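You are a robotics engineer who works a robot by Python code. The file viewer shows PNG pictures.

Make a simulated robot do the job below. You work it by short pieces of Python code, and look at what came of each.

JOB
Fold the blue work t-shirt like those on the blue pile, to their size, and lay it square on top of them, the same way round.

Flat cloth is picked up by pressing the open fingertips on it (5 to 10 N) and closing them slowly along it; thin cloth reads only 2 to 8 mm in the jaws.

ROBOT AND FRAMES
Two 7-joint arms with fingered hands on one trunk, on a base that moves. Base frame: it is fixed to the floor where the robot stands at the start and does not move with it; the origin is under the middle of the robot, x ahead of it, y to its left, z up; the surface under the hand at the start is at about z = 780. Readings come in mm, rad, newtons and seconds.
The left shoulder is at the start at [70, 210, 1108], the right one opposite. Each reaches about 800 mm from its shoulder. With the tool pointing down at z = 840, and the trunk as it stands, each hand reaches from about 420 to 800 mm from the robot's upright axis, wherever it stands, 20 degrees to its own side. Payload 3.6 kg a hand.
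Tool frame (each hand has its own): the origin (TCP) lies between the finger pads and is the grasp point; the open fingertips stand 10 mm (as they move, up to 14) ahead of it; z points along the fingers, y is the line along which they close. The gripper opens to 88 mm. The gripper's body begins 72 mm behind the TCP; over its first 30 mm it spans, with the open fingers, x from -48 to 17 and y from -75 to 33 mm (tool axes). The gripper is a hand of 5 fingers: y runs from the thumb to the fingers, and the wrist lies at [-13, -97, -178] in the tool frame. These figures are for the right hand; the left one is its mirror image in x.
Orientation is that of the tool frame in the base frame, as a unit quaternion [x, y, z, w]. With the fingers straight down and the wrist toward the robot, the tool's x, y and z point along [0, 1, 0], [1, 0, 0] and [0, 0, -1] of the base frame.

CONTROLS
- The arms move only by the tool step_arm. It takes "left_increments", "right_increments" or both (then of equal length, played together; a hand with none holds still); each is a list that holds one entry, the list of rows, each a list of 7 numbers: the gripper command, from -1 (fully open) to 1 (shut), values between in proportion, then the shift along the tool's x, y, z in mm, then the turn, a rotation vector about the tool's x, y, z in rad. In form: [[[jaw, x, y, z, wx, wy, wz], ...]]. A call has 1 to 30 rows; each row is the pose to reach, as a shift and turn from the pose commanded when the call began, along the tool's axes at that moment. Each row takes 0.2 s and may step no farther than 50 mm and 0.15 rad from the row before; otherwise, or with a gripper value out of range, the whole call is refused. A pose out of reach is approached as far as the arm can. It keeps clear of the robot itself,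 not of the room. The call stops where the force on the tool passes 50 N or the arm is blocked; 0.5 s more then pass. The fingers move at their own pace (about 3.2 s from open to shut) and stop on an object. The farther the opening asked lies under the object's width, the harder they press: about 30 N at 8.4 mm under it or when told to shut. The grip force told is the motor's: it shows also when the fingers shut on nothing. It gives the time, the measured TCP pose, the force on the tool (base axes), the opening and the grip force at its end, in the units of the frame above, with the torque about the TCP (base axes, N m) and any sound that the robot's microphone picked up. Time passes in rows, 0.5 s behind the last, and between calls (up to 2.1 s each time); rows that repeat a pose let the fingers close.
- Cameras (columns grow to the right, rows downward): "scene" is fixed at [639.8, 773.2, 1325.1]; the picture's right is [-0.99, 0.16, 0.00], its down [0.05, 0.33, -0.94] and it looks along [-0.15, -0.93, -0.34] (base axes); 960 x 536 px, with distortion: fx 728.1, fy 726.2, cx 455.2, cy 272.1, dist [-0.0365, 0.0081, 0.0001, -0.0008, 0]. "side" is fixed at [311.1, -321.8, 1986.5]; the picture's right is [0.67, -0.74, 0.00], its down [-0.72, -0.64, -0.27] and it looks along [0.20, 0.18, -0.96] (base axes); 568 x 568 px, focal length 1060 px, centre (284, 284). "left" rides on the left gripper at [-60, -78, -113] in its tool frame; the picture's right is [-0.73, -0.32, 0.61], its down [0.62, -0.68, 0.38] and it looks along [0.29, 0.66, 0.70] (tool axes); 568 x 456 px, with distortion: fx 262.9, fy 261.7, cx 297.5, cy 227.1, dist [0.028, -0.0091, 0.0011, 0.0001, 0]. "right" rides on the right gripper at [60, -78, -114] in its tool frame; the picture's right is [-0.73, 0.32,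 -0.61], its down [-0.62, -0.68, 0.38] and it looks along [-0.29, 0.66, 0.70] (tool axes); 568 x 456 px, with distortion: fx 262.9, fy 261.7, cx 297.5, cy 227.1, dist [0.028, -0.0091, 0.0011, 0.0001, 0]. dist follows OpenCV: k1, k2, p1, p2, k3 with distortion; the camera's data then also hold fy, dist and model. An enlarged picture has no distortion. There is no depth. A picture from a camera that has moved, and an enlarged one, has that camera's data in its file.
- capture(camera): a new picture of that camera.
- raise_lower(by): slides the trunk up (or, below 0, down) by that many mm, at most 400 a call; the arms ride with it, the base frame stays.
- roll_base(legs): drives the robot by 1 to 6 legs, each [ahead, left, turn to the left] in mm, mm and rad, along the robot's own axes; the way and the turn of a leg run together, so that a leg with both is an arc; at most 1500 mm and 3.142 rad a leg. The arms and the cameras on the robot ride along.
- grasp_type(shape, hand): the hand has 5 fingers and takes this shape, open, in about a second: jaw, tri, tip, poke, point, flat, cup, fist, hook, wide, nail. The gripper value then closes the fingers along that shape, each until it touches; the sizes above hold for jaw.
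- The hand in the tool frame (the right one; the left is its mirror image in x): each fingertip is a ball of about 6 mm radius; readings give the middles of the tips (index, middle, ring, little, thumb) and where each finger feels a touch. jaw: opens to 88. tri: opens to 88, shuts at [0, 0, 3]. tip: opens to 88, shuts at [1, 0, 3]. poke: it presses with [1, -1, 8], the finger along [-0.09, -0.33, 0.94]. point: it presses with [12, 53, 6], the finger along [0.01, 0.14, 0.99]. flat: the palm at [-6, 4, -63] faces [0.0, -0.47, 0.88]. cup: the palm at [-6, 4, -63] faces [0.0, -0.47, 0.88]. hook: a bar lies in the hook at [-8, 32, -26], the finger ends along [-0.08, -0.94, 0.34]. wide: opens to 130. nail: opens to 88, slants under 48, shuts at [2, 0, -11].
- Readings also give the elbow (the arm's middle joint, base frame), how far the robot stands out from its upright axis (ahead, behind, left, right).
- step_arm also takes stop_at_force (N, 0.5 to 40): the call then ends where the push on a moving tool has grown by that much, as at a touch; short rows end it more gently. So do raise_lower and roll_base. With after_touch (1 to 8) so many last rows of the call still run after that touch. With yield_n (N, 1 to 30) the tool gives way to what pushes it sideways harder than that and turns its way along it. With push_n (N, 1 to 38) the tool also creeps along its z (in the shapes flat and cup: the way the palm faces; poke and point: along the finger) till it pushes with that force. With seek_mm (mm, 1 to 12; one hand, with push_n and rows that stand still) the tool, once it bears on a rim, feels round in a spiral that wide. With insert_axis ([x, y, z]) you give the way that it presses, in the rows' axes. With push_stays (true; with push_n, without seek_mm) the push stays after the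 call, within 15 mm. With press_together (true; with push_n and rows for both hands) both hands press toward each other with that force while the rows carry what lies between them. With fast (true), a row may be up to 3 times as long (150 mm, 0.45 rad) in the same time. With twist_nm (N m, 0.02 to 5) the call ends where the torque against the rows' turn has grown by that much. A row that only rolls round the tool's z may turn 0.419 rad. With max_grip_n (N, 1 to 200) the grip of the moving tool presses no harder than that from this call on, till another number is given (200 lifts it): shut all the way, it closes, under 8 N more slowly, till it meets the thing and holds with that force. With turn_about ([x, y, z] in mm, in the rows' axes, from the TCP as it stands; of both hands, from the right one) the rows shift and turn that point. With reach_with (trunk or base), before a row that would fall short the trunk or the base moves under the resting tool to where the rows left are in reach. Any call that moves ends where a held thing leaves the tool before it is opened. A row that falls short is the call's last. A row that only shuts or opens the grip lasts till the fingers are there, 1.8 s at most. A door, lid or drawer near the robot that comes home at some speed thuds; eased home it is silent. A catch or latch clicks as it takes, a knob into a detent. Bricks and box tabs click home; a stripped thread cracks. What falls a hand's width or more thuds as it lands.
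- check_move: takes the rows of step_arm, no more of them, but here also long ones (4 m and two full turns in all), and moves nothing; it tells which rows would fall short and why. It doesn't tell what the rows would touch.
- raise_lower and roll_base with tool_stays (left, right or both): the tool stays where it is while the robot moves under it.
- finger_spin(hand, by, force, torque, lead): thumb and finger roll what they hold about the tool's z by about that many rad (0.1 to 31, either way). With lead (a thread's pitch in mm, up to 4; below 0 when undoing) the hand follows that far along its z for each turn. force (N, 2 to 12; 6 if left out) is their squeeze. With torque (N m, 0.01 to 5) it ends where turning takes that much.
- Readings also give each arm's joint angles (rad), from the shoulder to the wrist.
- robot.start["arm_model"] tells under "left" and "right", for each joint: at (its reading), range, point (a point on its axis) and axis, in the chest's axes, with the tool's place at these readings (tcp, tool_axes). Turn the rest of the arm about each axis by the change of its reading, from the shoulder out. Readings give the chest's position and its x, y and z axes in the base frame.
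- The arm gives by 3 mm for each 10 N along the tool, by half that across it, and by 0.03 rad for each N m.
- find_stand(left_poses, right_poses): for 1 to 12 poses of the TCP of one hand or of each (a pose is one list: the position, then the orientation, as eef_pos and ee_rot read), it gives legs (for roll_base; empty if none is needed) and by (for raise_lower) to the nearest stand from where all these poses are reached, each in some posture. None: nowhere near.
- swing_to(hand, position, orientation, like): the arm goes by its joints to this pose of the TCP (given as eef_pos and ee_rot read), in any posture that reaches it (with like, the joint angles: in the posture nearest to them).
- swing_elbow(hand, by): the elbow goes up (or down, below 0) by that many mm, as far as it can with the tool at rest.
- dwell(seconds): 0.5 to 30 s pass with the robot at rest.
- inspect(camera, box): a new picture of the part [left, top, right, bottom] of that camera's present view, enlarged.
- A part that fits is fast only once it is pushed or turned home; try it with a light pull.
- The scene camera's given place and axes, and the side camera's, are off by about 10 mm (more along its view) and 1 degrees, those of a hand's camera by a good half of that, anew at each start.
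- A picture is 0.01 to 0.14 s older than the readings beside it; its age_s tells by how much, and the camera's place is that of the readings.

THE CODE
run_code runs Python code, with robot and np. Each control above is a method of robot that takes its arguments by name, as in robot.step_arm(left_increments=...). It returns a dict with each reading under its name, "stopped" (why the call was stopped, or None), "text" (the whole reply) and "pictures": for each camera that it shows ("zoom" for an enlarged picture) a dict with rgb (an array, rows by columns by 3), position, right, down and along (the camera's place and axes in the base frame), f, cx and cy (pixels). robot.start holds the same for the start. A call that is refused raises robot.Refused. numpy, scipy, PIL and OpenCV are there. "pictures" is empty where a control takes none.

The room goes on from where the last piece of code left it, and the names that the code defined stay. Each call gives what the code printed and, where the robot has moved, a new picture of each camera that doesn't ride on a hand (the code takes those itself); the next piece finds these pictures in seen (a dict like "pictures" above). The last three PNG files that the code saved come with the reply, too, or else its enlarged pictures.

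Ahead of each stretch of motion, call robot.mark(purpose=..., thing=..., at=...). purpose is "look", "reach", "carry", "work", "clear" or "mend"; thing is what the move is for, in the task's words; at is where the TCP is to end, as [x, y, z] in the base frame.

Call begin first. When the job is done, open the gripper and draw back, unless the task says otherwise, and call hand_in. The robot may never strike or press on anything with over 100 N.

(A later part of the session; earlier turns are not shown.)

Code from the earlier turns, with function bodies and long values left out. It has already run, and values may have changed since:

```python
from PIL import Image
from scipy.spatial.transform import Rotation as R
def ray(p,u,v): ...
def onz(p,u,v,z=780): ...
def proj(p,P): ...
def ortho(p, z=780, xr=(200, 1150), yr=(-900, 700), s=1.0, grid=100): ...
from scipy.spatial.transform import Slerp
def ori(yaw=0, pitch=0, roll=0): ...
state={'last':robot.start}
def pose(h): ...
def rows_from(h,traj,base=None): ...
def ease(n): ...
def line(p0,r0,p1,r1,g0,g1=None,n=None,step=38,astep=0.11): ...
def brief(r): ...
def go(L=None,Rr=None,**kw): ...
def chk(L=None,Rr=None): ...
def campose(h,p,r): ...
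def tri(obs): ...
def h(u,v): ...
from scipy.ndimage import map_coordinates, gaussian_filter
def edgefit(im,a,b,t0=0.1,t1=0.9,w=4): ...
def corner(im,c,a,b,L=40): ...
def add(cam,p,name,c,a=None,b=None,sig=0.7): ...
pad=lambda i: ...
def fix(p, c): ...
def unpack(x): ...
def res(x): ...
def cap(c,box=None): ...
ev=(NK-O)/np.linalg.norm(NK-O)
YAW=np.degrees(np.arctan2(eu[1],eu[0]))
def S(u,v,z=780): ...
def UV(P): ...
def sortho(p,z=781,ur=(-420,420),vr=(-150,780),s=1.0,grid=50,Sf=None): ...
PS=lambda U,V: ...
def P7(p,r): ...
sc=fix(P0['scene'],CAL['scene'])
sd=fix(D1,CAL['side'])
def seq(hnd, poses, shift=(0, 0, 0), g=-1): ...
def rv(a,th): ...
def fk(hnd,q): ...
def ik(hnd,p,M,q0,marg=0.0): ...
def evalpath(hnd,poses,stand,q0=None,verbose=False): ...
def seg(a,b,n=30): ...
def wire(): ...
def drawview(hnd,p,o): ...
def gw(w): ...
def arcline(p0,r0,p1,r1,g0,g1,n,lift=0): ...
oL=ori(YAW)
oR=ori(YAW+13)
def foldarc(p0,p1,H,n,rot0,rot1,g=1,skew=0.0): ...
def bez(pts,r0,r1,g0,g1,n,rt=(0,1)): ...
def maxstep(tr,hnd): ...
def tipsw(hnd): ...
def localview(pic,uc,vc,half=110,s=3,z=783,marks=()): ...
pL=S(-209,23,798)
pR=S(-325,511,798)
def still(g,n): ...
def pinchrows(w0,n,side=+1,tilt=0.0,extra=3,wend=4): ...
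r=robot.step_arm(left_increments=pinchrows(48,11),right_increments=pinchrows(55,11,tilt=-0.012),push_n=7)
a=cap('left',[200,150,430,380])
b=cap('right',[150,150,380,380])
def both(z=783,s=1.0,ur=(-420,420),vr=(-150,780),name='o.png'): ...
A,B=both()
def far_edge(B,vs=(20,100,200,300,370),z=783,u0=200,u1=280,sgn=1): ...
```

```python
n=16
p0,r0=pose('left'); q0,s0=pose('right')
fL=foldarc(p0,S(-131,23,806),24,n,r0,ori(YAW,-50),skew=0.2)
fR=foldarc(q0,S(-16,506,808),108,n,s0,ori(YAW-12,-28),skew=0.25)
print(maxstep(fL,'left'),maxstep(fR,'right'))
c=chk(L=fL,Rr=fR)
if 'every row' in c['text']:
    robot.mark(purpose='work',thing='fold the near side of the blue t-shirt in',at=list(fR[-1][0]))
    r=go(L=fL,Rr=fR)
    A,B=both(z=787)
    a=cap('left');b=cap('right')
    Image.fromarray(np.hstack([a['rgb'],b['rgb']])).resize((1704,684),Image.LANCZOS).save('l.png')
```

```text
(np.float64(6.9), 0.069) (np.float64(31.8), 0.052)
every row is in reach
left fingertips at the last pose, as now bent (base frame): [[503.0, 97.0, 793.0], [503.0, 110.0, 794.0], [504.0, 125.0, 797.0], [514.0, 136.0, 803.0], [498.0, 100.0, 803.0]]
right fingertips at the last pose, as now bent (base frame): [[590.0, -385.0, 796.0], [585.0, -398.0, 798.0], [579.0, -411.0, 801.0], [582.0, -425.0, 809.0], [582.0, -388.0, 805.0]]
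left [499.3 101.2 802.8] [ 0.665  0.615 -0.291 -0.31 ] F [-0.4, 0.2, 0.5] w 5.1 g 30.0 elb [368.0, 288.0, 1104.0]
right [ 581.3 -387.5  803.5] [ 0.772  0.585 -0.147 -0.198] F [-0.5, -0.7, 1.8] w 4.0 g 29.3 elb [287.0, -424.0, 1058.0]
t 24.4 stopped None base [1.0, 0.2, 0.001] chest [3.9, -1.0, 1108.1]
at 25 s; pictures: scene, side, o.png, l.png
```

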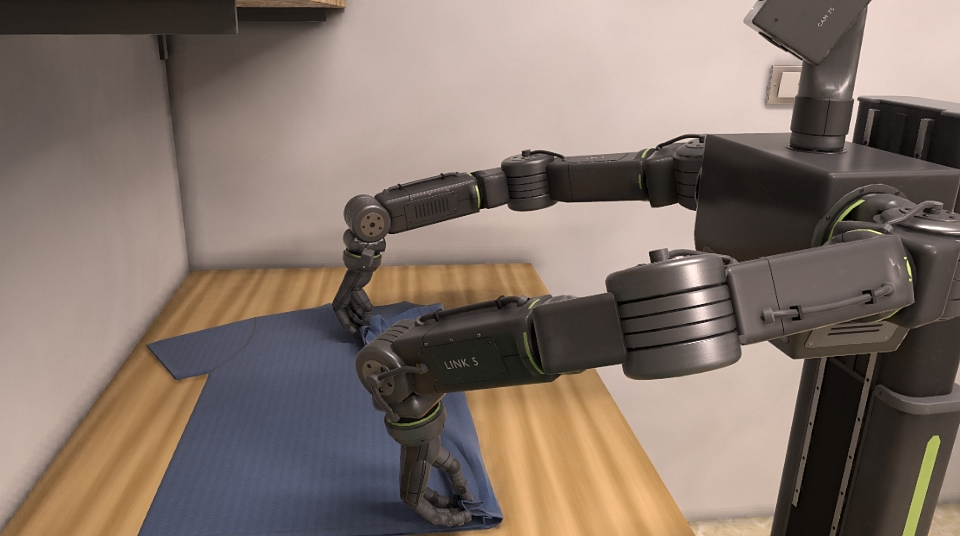

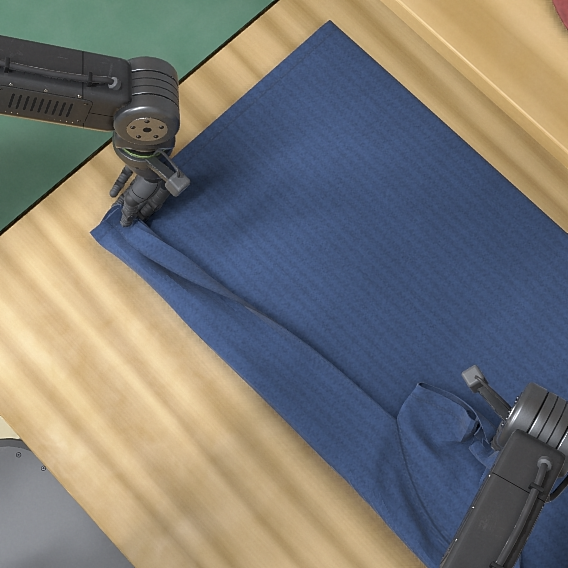

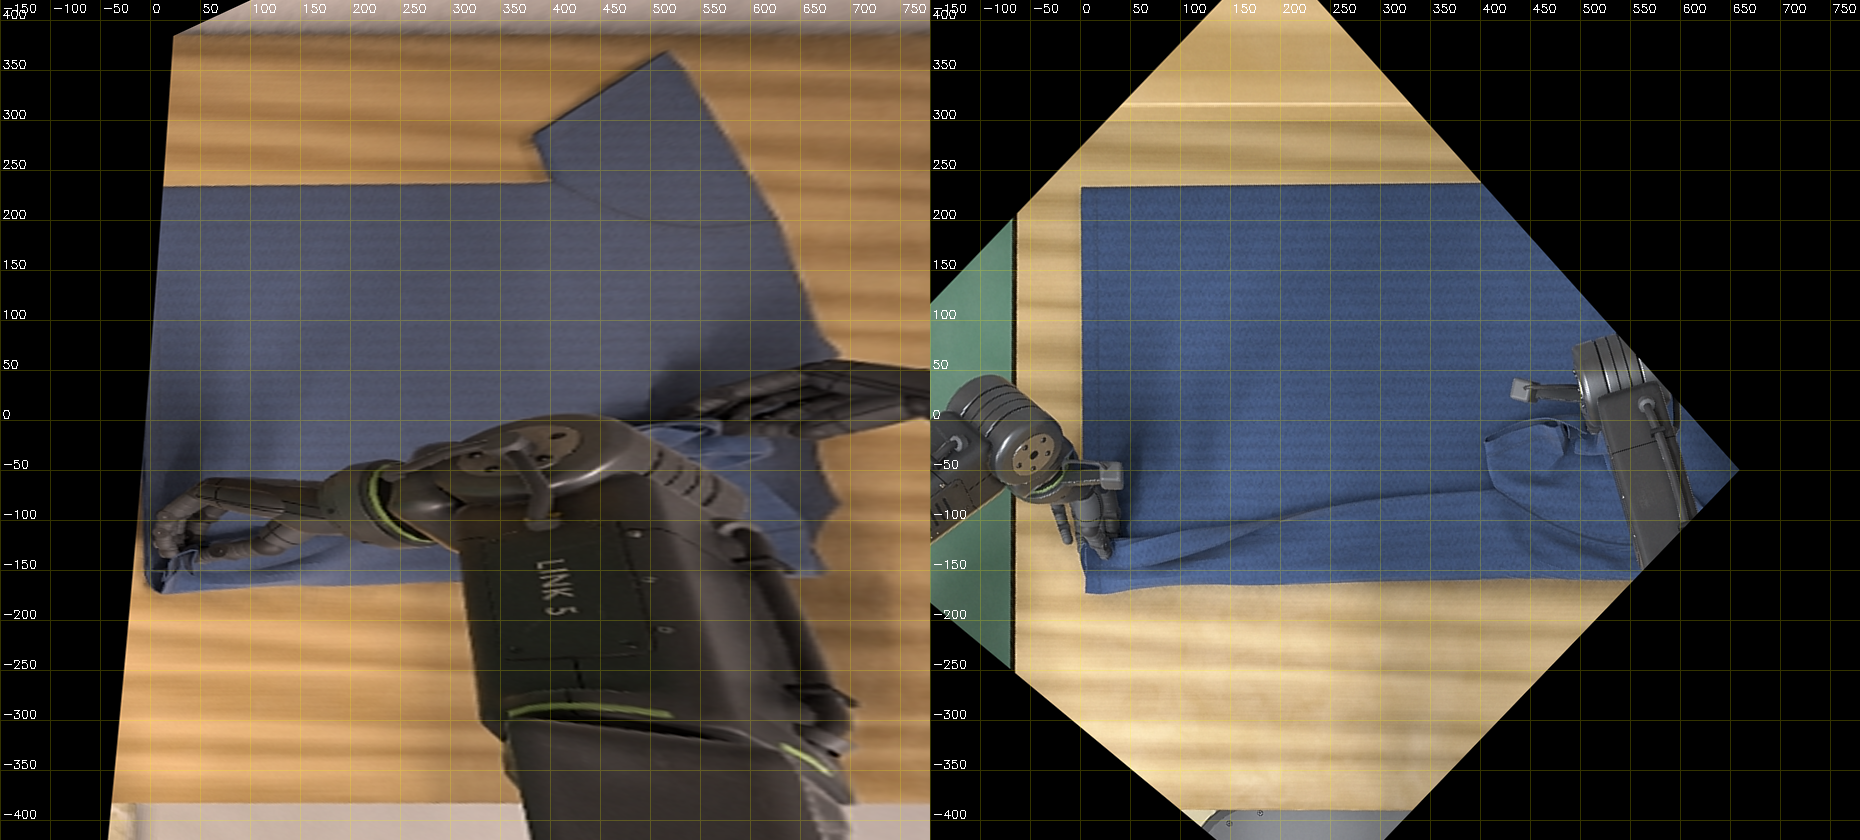

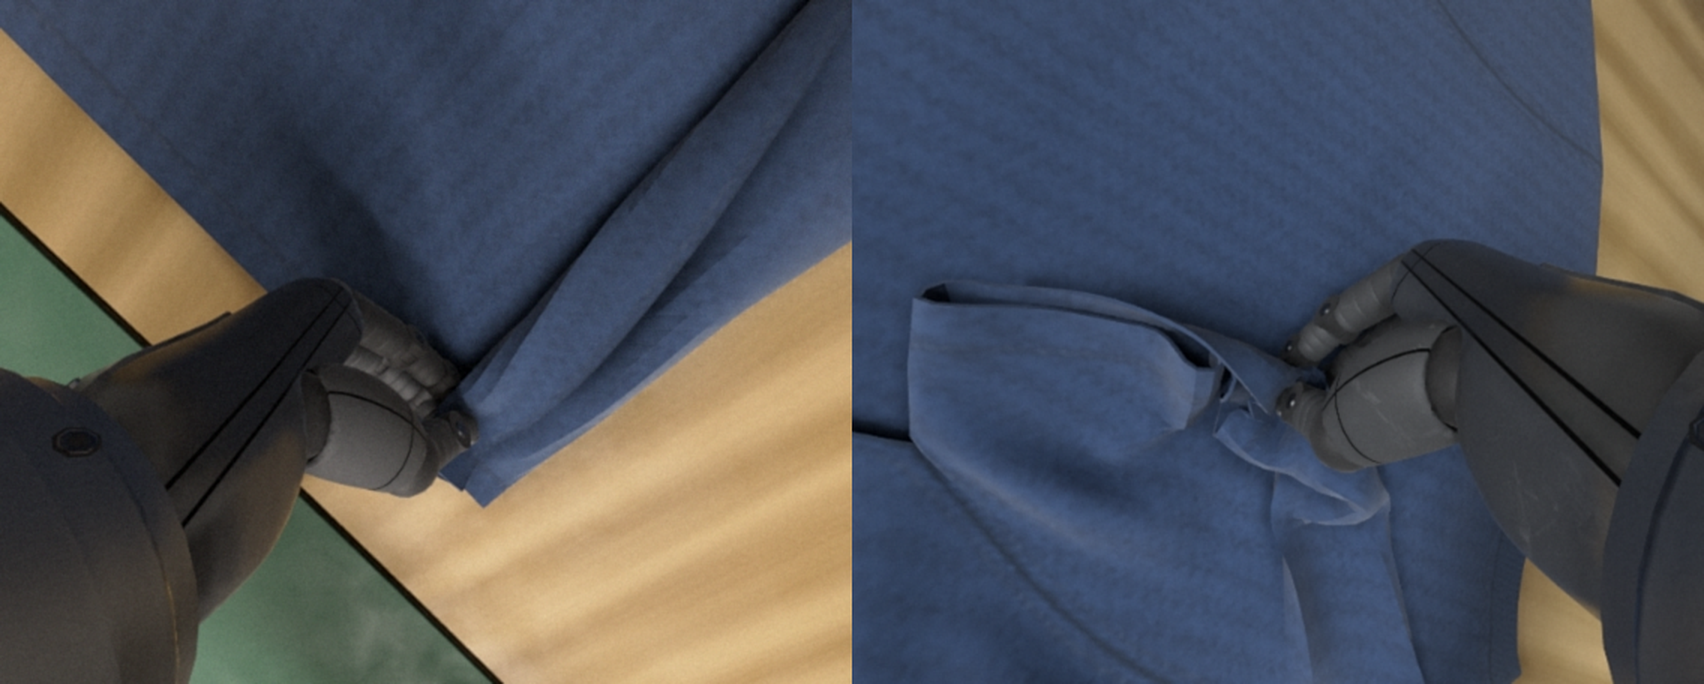

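```python
vs=(15,60,120,200,300,400,480)
print('far',far_edge(B,(20,200,370)),'crease',far_edge(B,vs,z=785,u0=-200,u1=-135,sgn=-1))
p0,r0=pose('left'); q0,s0=pose('right')
tL=line(p0,r0,S(-96,23,807),ori(YAW,-52),1,n=4); tR=line(q0,s0,S(0,506,809),ori(YAW-12,-28),1,n=4)
c=chk(L=tL,Rr=tR)
if 'every row' in c['text']:
    r=go(L=tL,Rr=tR)
    A,B=both(z=787)
    print('far',far_edge(B,(20,200,370)),'crease',far_edge(B,vs,z=785,u0=-200,u1=-135,sgn=-1))
    a=cap('left');b=cap('right')
    Image.fromarray(np.hstack([a['rgb'],b['rgb']])).resize((1704,684),Image.LANCZOS).save('l.png')
```

```text
far [235.0, 237.3, 238.8] crease [-173.4, -167.7, -163.8, -163.8, -160.7, -159.2, -158.2]
every row is in reach
left fingertips at the last pose, as now bent (base frame): [[538.0, 95.0, 796.0], [538.0, 108.0, 797.0], [538.0, 122.0, 803.0], [547.0, 135.0, 808.0], [533.0, 99.0, 807.0]]
right fingertips at the last pose, as now bent (base frame): [[605.0, -384.0, 800.0], [599.0, -400.0, 804.0], [594.0, -412.0, 807.0], [595.0, -426.0, 815.0], [600.0, -389.0, 809.0]]
left [534.   99.6 806.4] [ 0.657  0.614 -0.297 -0.32 ] F [-0.6, 0.5, -0.1] w 3.7 g 29.9 elb [376.0, 249.1, 1096.0]
right [ 596.  -389.4  809.1] [ 0.777  0.582 -0.145 -0.192] F [-1.5, -0.1, 2.0] w 4.0 g 29.8 elb [297.0, -412.0, 1059.0]
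t 26.3 stopped None base [1.0, 0.2, 0.001] chest [4.1, -1.1, 1108.1]
far [235.0, 237.2, 238.8] crease [-153.0, -152.8, -154.5, -152.8, -150.9, -149.9, -150.5]
at 26 s; pictures: scene, side, o.png, l.png
```

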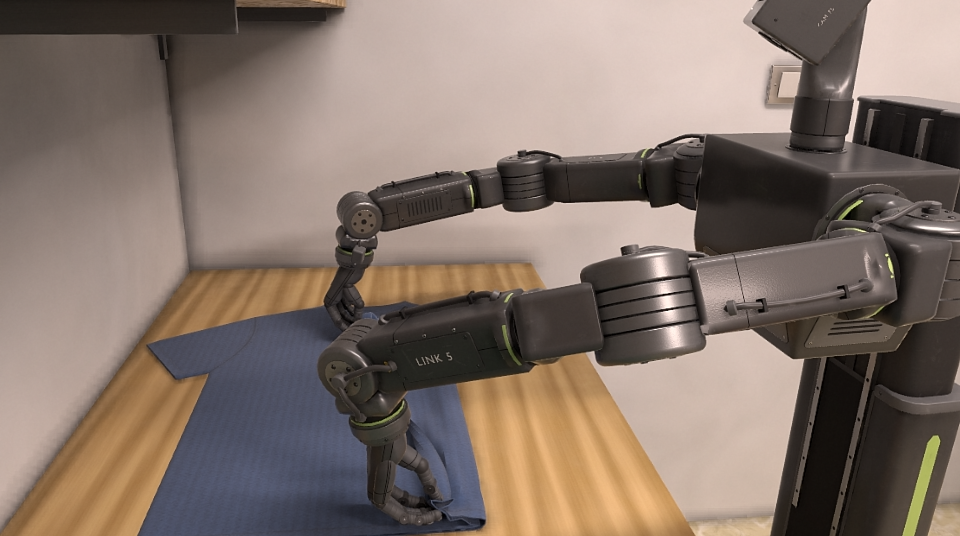

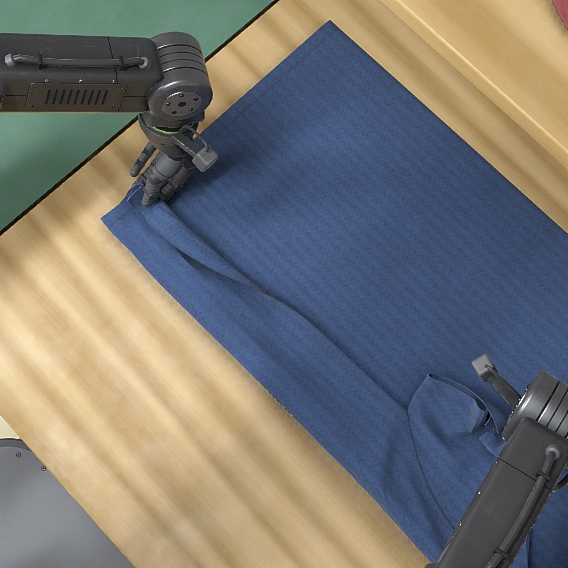

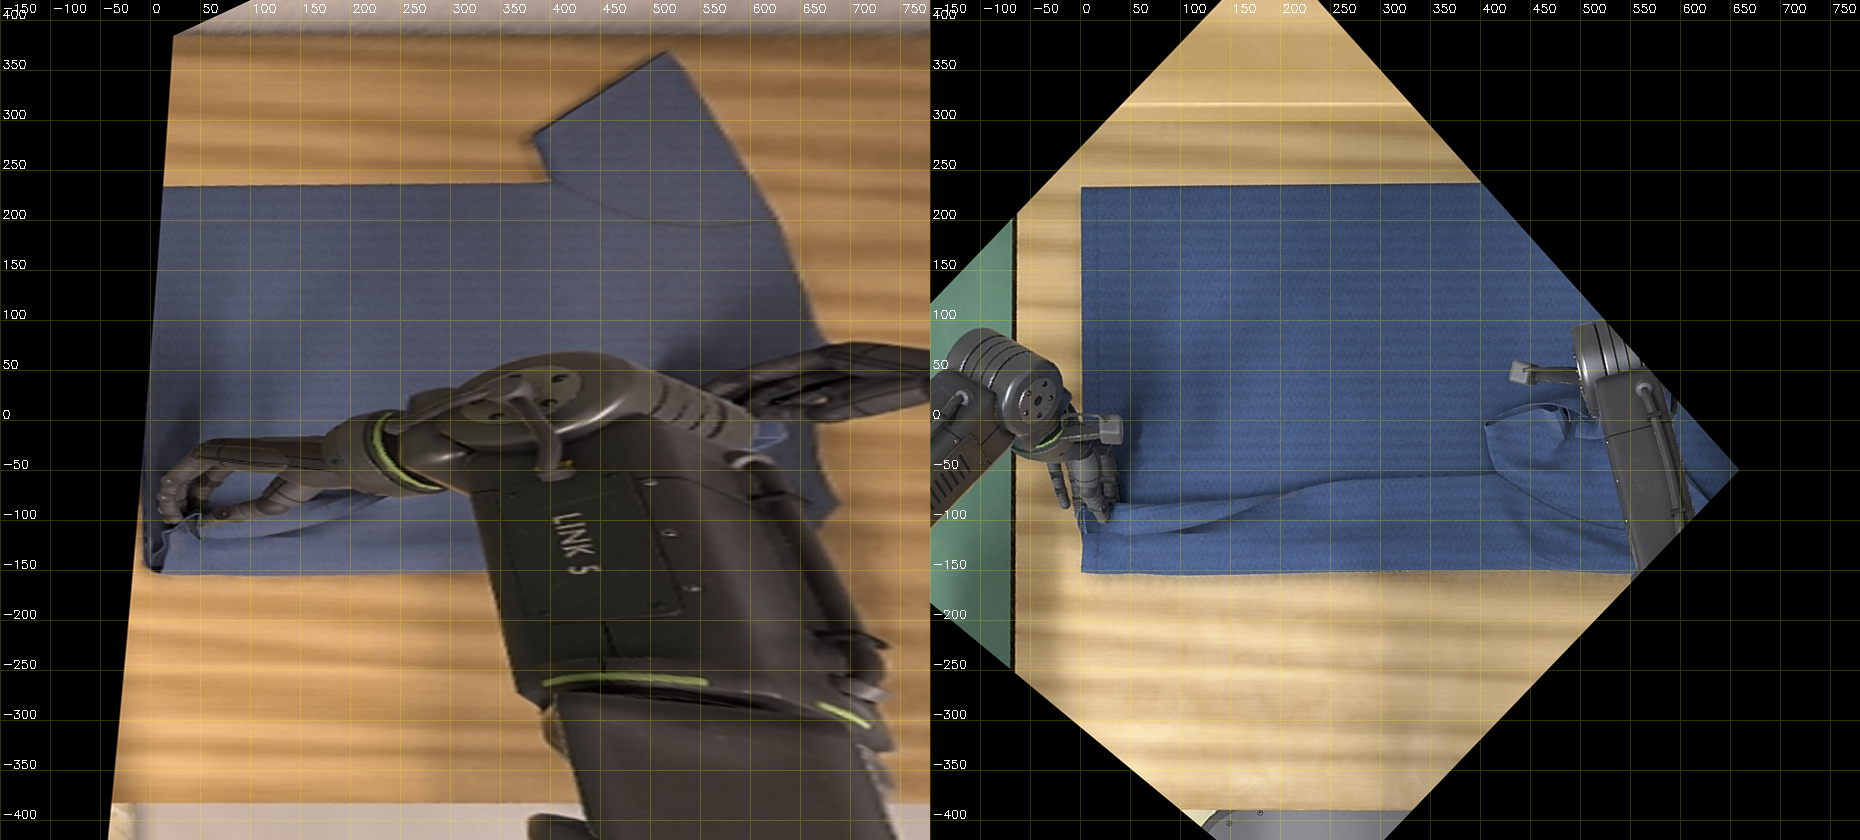

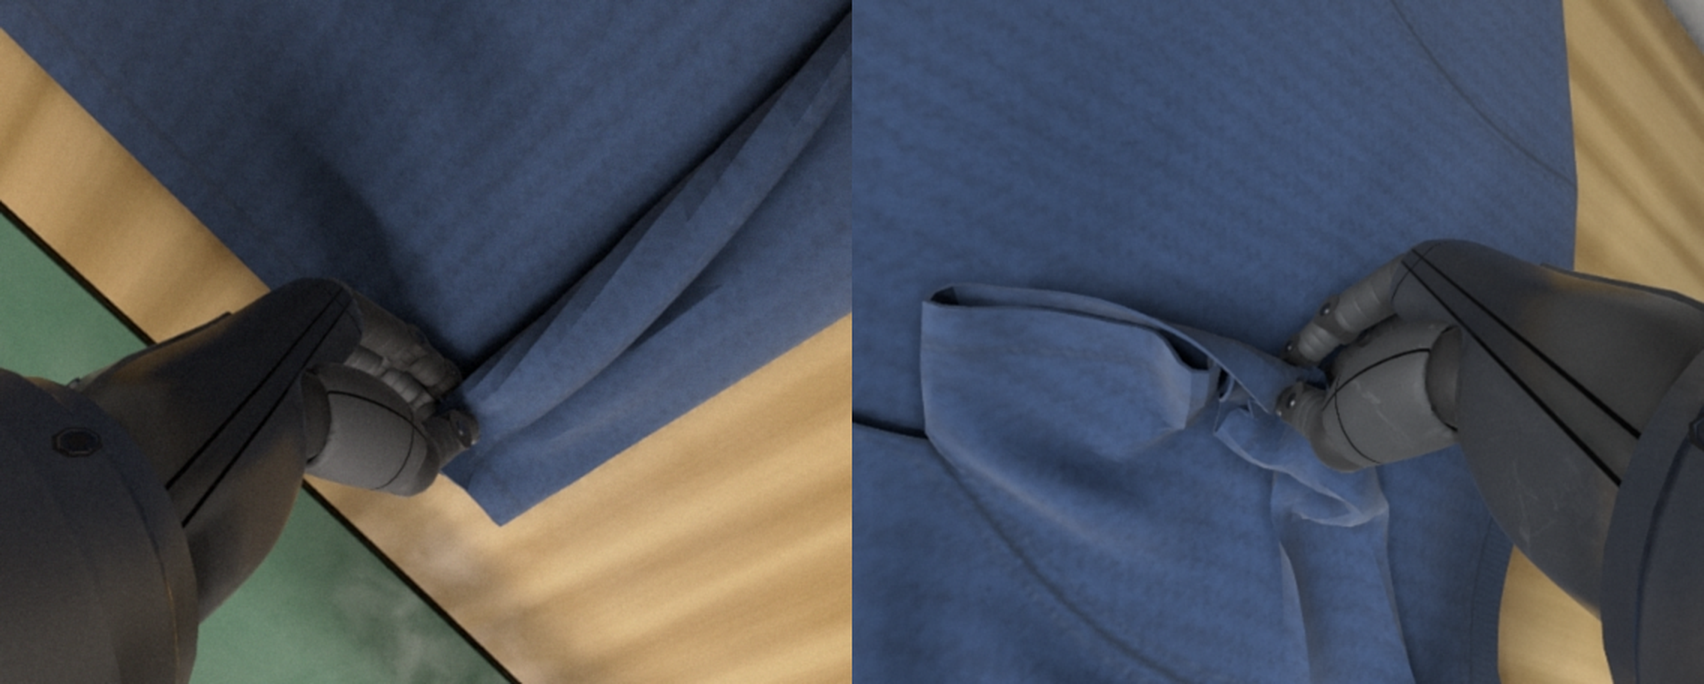

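```python
def path(keys):
    # keys: (pos,rot,grip,nrows to get there); first entry is the start
    out=[]
    for (p0,r0,g0,_),(p1,r1,g1,n) in zip(keys[:-1],keys[1:]):
        sl=Slerp([0,1],R.concatenate([r0,r1]))
        for t in np.arange(1,n+1)/n: out.append((np.array(p0)+(np.array(p1)-np.array(p0))*t,sl(min(t,1)),g0+(g1-g0)*t))
    return out
p0,r0=pose('left'); q0,s0=pose('right')
tL=path([(p0,r0,gw(6),0),(S(-94,23,811),ori(YAW,-48),gw(24),4),(S(-45,23,812),ori(YAW,-28),gw(30),5),(S(-20,23,835),ori(YAW,-14),gw(38),2),(S(-5,23,870),ori(YAW,0),gw(44),3)])
tR=path([(q0,s0,gw(6),0),(S(2,506,811),ori(YAW-12,-26),gw(24),4),(S(55,508,812),ori(YAW-12,-12),gw(30),5),(S(75,508,835),ori(YAW-12,-5),gw(40),2),(S(85,508,870),ori(YAW-12,0),gw(50),3)])
print(maxstep(tL,'left'),maxstep(tR,'right'))
c=chk(L=tL,Rr=tR)
if 'every row' in c['text']:
    robot.mark(purpose='clear',thing='near side of the blue t-shirt',at=list(tR[-1][0]))
    r=go(L=tL,Rr=tR)
    A,B=both(z=787)
    print('far',far_edge(B,(20,200,370)),'crease',far_edge(B,vs,z=785,u0=-200,u1=-135,sgn=-1))
    a=cap('left');b=cap('right')
    Image.fromarray(np.hstack([a['rgb'],b['rgb']])).resize((1704,684),Image.LANCZOS).save('l.png')
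```

```text
(np.float64(17.0), 0.122) (np.float64(15.2), 0.061)
every row is in reach
left fingertips at the last pose, as now bent (base frame): [[635.0, 89.0, 867.0], [634.0, 102.0, 867.0], [630.0, 116.0, 869.0], [632.0, 129.0, 880.0], [623.0, 92.0, 870.0]]
right fingertips at the last pose, as now bent (base frame): [[693.0, -392.0, 866.0], [685.0, -407.0, 868.0], [679.0, -419.0, 870.0], [676.0, -432.0, 880.0], [685.0, -396.0, 872.0]]
left [624.6  93.1 870.3] [ 0.73   0.684 -0.002  0.001] F [0.0, 0.5, 0.0] w 42.7 g 0.0 elb [353.0, 319.0, 1166.0]
right [ 680.7 -396.   870.4] [ 0.797  0.605  0.001 -0.001] F [-1.0, 0.3, 0.0] w 50.6 g 0.0 elb [291.0, -422.0, 1073.0]
t 30.0 stopped None base [1.0, 0.2, 0.001] chest [3.9, -1.1, 1108.8]
far [235.0, 237.3, 238.9] crease [-153.4, -155.0, -155.7, -153.5, -151.2, -150.2, -150.7]
at 30 s; pictures: scene, side, o.png, l.png
```

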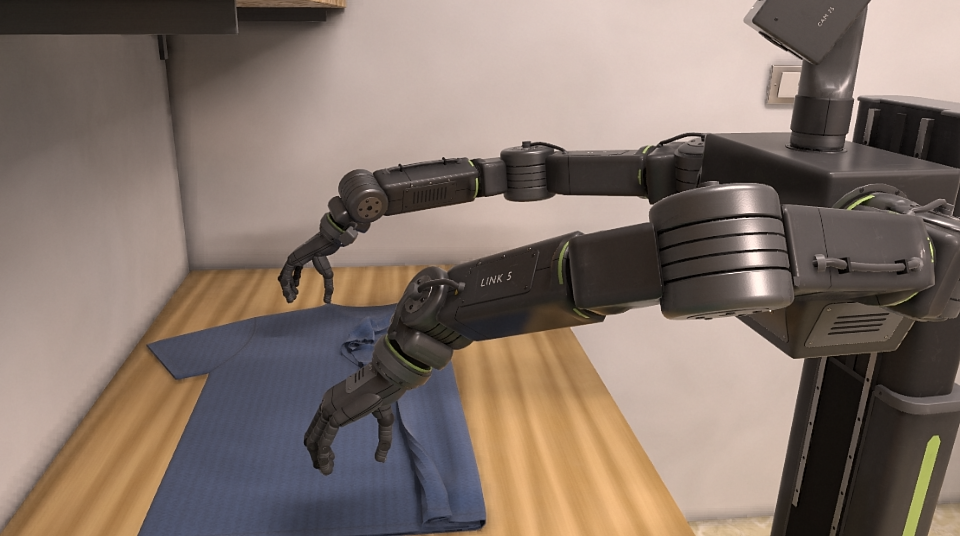

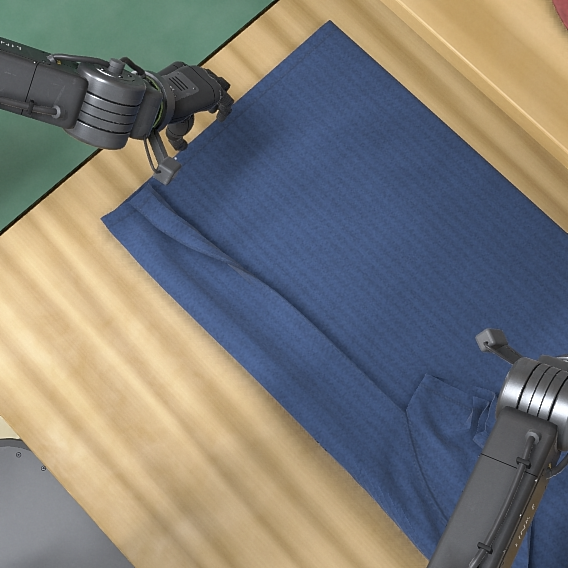

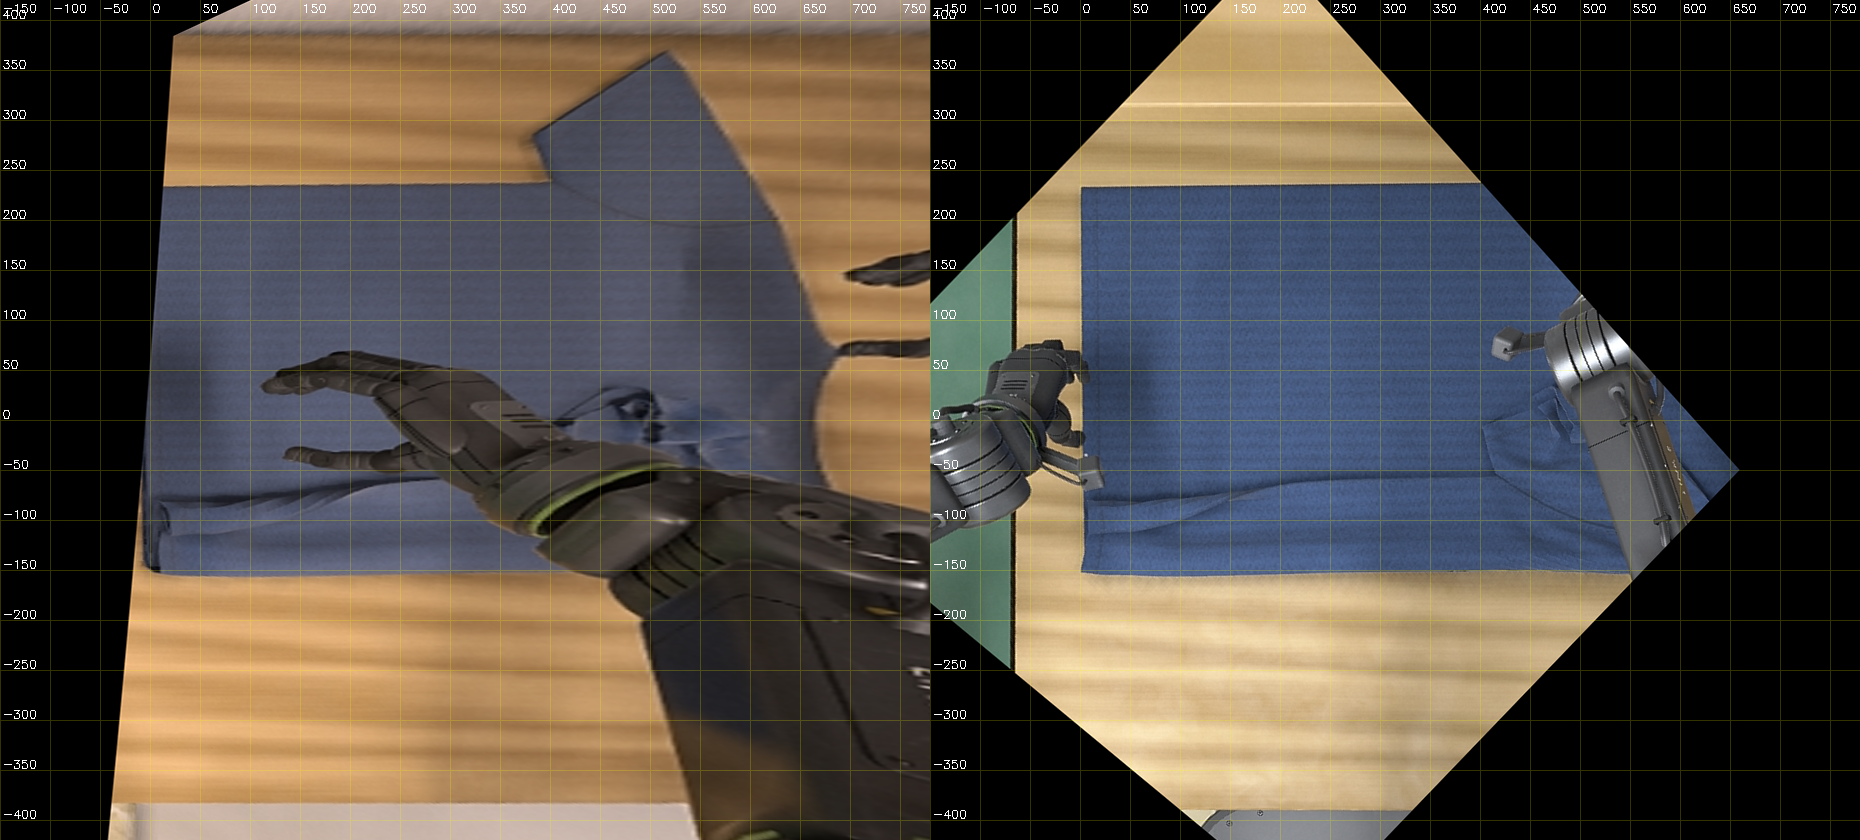

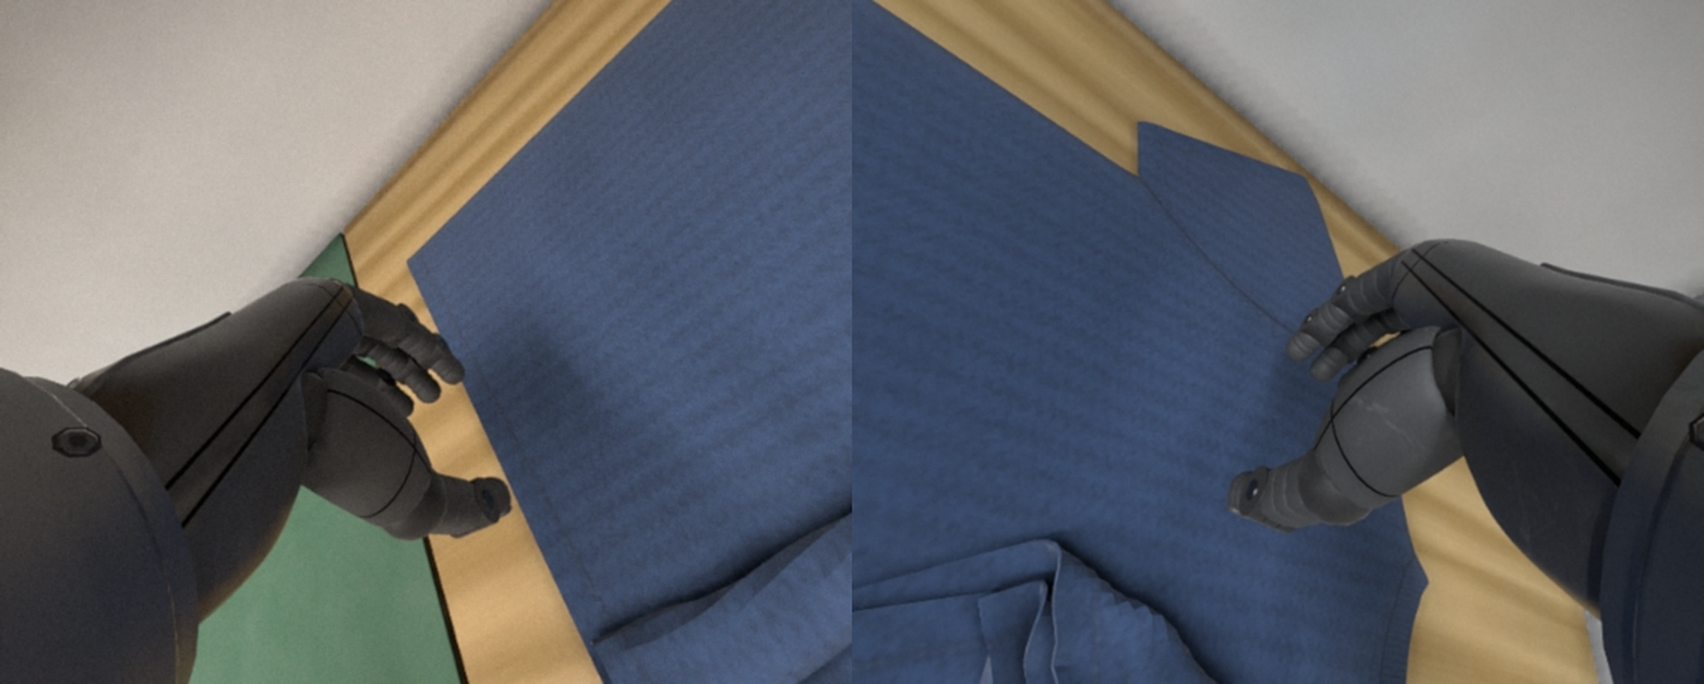

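```python
z=cap('scene',[310,290,450,380]); Image.fromarray(z['rgb']).save('z1.png')
z=cap('scene',[380,450,520,536]); Image.fromarray(z['rgb']).save('z2.png')
z=cap('side',[390,360,568,540]); z2=cap('right',[0,300,330,456])
Image.fromarray(np.hstack([z['rgb'],np.pad(z2['rgb'],((0,568-453),(0,0),(0,0)))])).resize((1704,852),Image.LANCZOS).save('z3.png')
```

```text
at 30 s; pictures: z1.png, z2.png, z3.png
```

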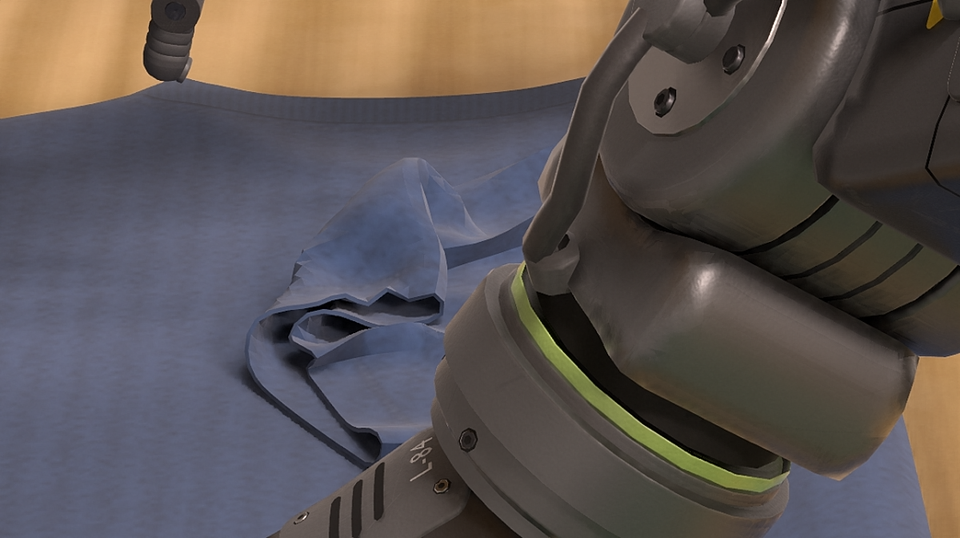

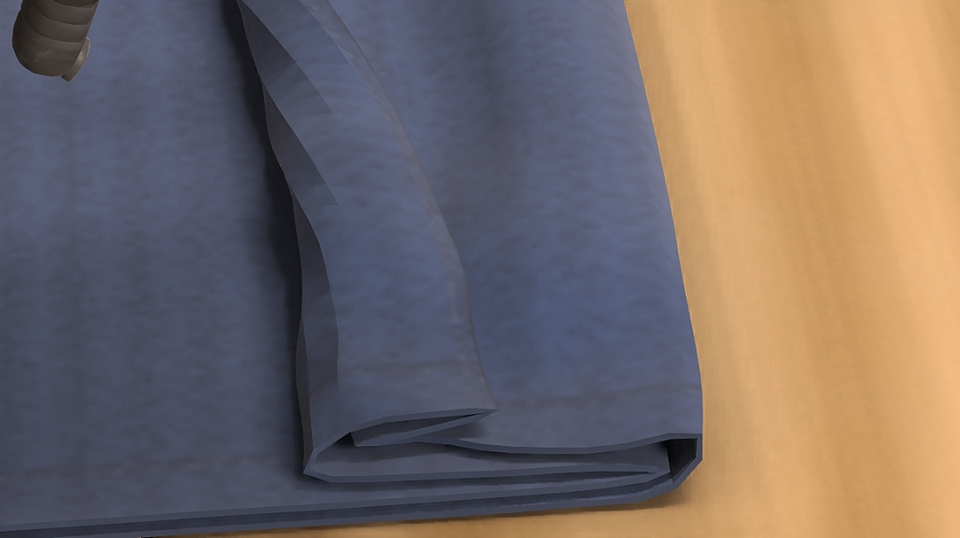

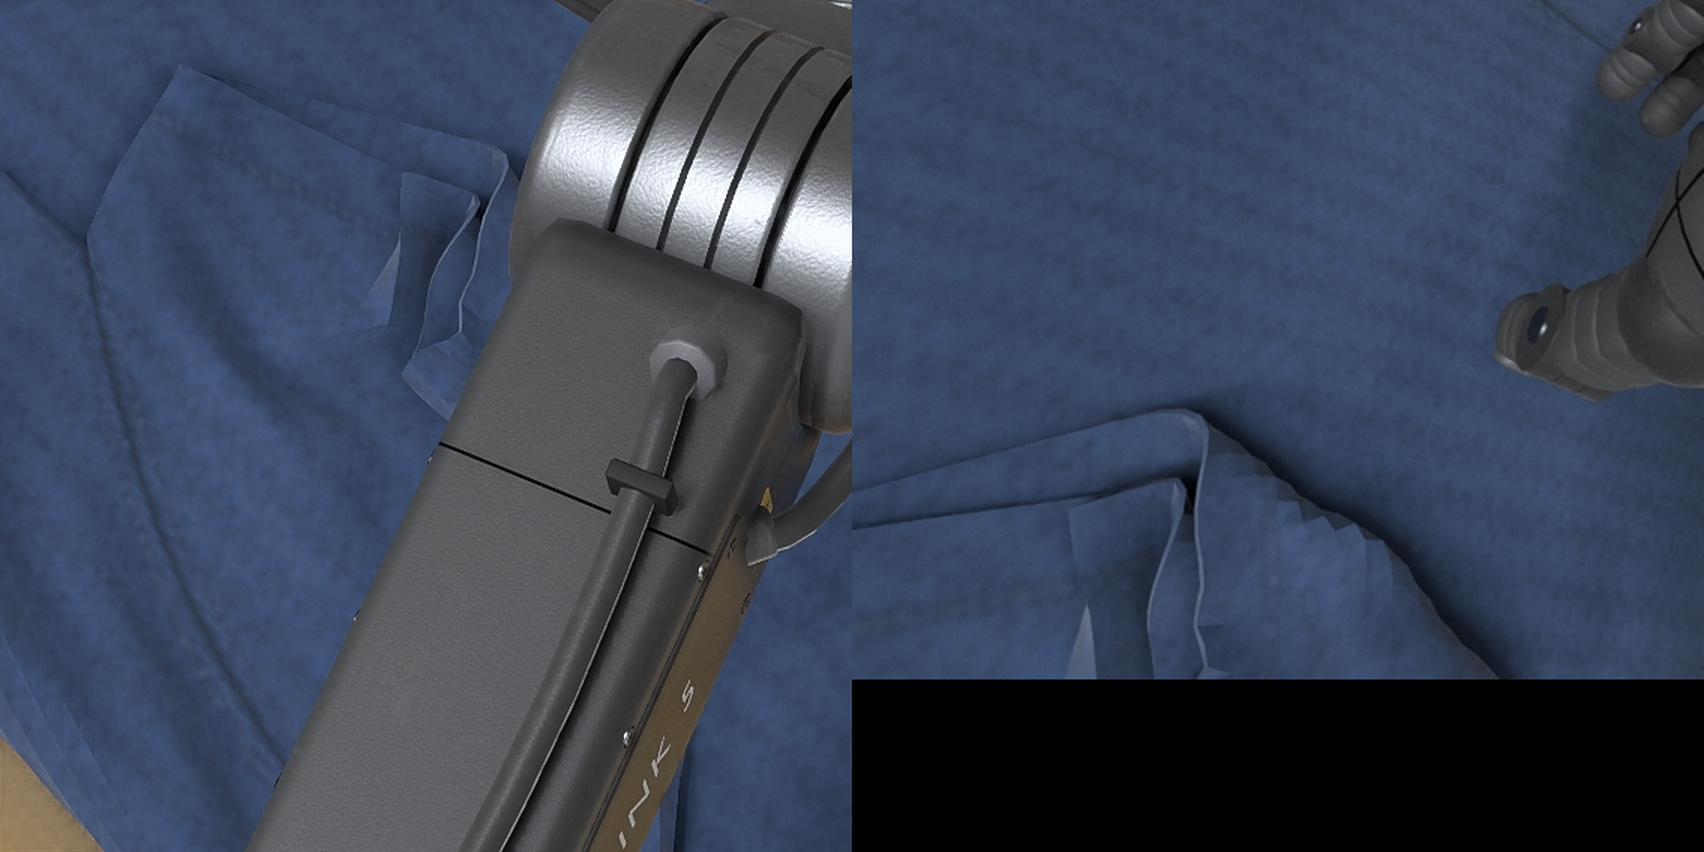

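```python
zs_=cap('scene',[310,290,450,380]); zd_=cap('side',[390,360,568,540]); zr_=cap('right',[0,300,330,456])
def f15(u,v): return ((u+.5)/1.5-.5,(v+.5)/1.5-.5)
for nm,o in dict(cuffturn=[(zs_,252,330),(zd_,*f15(503,153)),(zr_,*f15(1198-852,418))],tip=[(zs_,443,305),(zd_,*f15(462,333))],tip2=[(zs_,438,322),(zd_,*f15(403,375))],lowcorner=[(zs_,378,445),(zd_,*f15(182,66))],inner=[(zs_,296,335),(zd_,*f15(478,198)),(zr_,*f15(1180-852,480))]).items():
    Xp,e=tri(o); print(nm,UV(Xp).round(),Xp[2].round(1),e)
for nm,(u,v) in dict(top=(415,158),foldend=(300,265)).items():
    print(nm,[(UV(onz(zs_,u,v,z)).round().tolist(),z) for z in (795,805,815)])
zh_=cap('scene',[380,450,520,536]); zg_=cap('side',[90,160,270,340])
for nm,(u,v) in dict(lipcorner=(495,410),fold=(305,472),crease_top=(700,436),crease_bot=(672,490),flaptop=(560,450)).items():
    d=ray(zh_,u,v); t=(2-UV(zh_['position'])[1])/(d[:2]@ev); Pp=zh_['position']+d*t; print(nm,UV(Pp).round(),Pp[2].round(1))
Image.fromarray(np.hstack([localview(zs_,-20,500,z=800,half=130,s=2.3),localview(zd_,-20,500,z=800,half=130,s=2.3),localview(zg_,-80,110,z=795,half=130,s=2.3)])).save('o.png')
```

```text
cuffturn [ 33. 469.] 795.6 [array([-6.9,  1.3]), array([-3. , -4.6]), array([2.9, 9.8])]
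tip [-15. 493.] 793.3 [array([-29.5,  -6.6]), array([-19.1,  15.6])]
tip2 [-22. 491.] 786.3 [array([-0.2, -0.1]), array([-0.2, -0.1])]
lowcorner [ -7. 403.] 791.4 [array([1.3, 0.3]), array([ 0.7, -0.8])]
inner [ 21. 473.] 792.0 [array([-9.2,  2. ]), array([-3.9, -4.7]), array([ 3.3, 12.2])]
top [([-14.0, 594.0], 795), ([-15.0, 570.0], 805), ([-15.0, 547.0], 815)]
foldend [([19.0, 516.0], 795), ([18.0, 493.0], 805), ([16.0, 471.0], 815)]
lipcorner [-114.    2.] 800.7
fold [-80.   2.] 789.5
crease_top [-152.    2.] 792.5
crease_bot [-147.    2.] 780.9
flaptop [-126.    2.] 791.2
at 30 s; pictures: o.png
```

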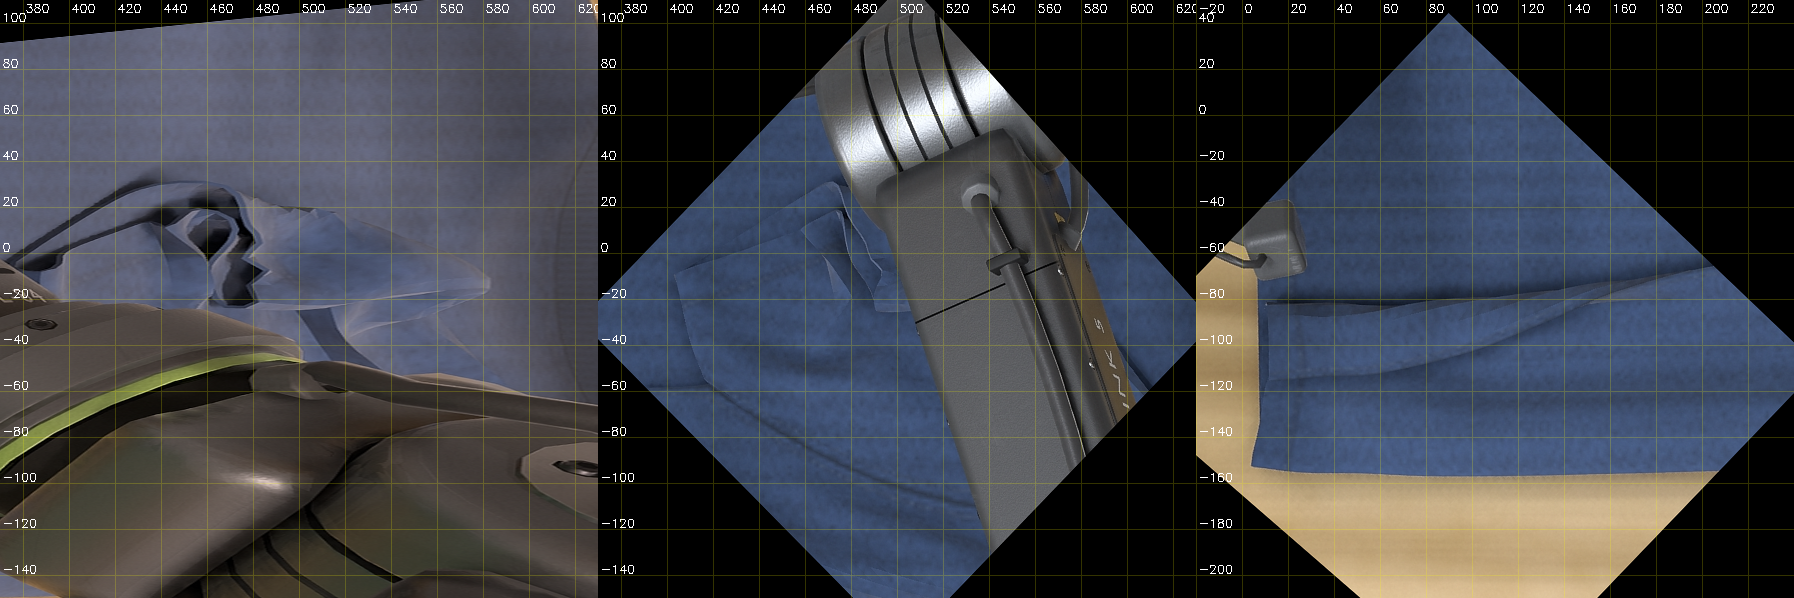

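```python
def anchored(thumb_uv,yaw,w,zthumb,dz,anchor='thumb'):
    # pose with the anchor tip's underside at zthumb and the other side dz higher
    half=6+w/2; pit=np.degrees(np.arcsin(dz/(2*half)))*(1 if anchor=='thumb' else -1); o=ori(yaw,pit)
    tip=np.array([0,-half if anchor=='thumb' else half,3.0-2*max(0,(w-48)/40)*(anchor=='thumb')])
    return S(*thumb_uv,zthumb+6)-o.apply(tip),o
aL=(-141,55); aR=(-37,493); yL=YAW; yR=YAW-22
p0,r0=pose('left'); q0,s0=pose('right')
pl,ol=anchored(aL,yL,14,783.5,4); pr,or_=anchored(aR,yR,14,783.5,4)
up=np.array([0,0,1.])
tL=bez([p0,pl+up*60,pl+up*14],r0,ol,gw(43),gw(14),8)+line(pl+up*14,ol,pl,ol,gw(14),n=3)
tR=bez([q0,pr+up*60,pr+up*14],s0,or_,gw(50),gw(14),8)+line(pr+up*14,or_,pr,or_,gw(14),n=3)
ws=np.linspace(14,88,16)[1:]
sL=[(*anchored(aL,yL,min(w,84),783.5,4),gw(min(w,84))) for w in ws]; sR=[(*anchored(aR,yR,w,783.5,4),gw(w)) for w in ws]
print(maxstep(tL,'left'),maxstep(tR,'right'))
c=chk(L=tL+sL,Rr=tR+sR)
if 'every row' in c['text']:
    robot.mark(purpose='reach',thing='turned-back hem corner and sleeve tip of the blue t-shirt',at=list(pr))
    r=go(L=tL,Rr=tR); print(tipsw('left').round(1),tipsw('right').round(1))
    a=cap('left',[200,120,460,380]);b=cap('right',[120,120,380,380])
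    Image.fromarray(np.hstack([a['rgb'],b['rgb']])).resize((1704,684),Image.LANCZOS).save('l.png')
```

```text
(np.float64(27.3), 0.024) (np.float64(23.9), 0.037)
every row is in reach
left fingertips at the last pose, as now bent (base frame): [[562.0, 61.0, 790.0], [563.0, 75.0, 790.0], [563.0, 89.0, 794.0], [566.0, 102.0, 804.0], [506.0, 70.0, 788.0]]
right fingertips at the last pose, as now bent (base frame): [[635.0, -404.0, 789.0], [629.0, -417.0, 791.0], [623.0, -429.0, 794.0], [618.0, -442.0, 804.0], [576.0, -381.0, 788.0]]
left [498.3  71.3 794.5] [0.729 0.68  0.055 0.053] F [0.0, -0.4, 1.4] w 13.9 g 0.1 elb [352.0, 335.0, 1117.0]
right [ 571.1 -378.6  795.3] [0.845 0.529 0.042 0.066] F [-1.7, 0.2, 4.3] w 14.1 g 0.1 elb [213.0, -477.0, 1050.0]
t 32.9 stopped None base [1.0, 0.2, 0.001] chest [2.4, -0.8, 1108.5]
[[511.6  65.  792.5]
 [512.3  79.5 792.5]
 [512.3  93.6 796.5]
 [515.3 106.8 806.8]
 [485.2  72.4 790.6]] [[ 585.6 -380.   794.5]
 [ 578.8 -393.3  794.7]
 [ 573.  -404.5  796.3]
 [ 567.9 -416.4  807.3]
 [ 560.7 -373.4  792.4]]
at 33 s; pictures: scene, side, l.png
```

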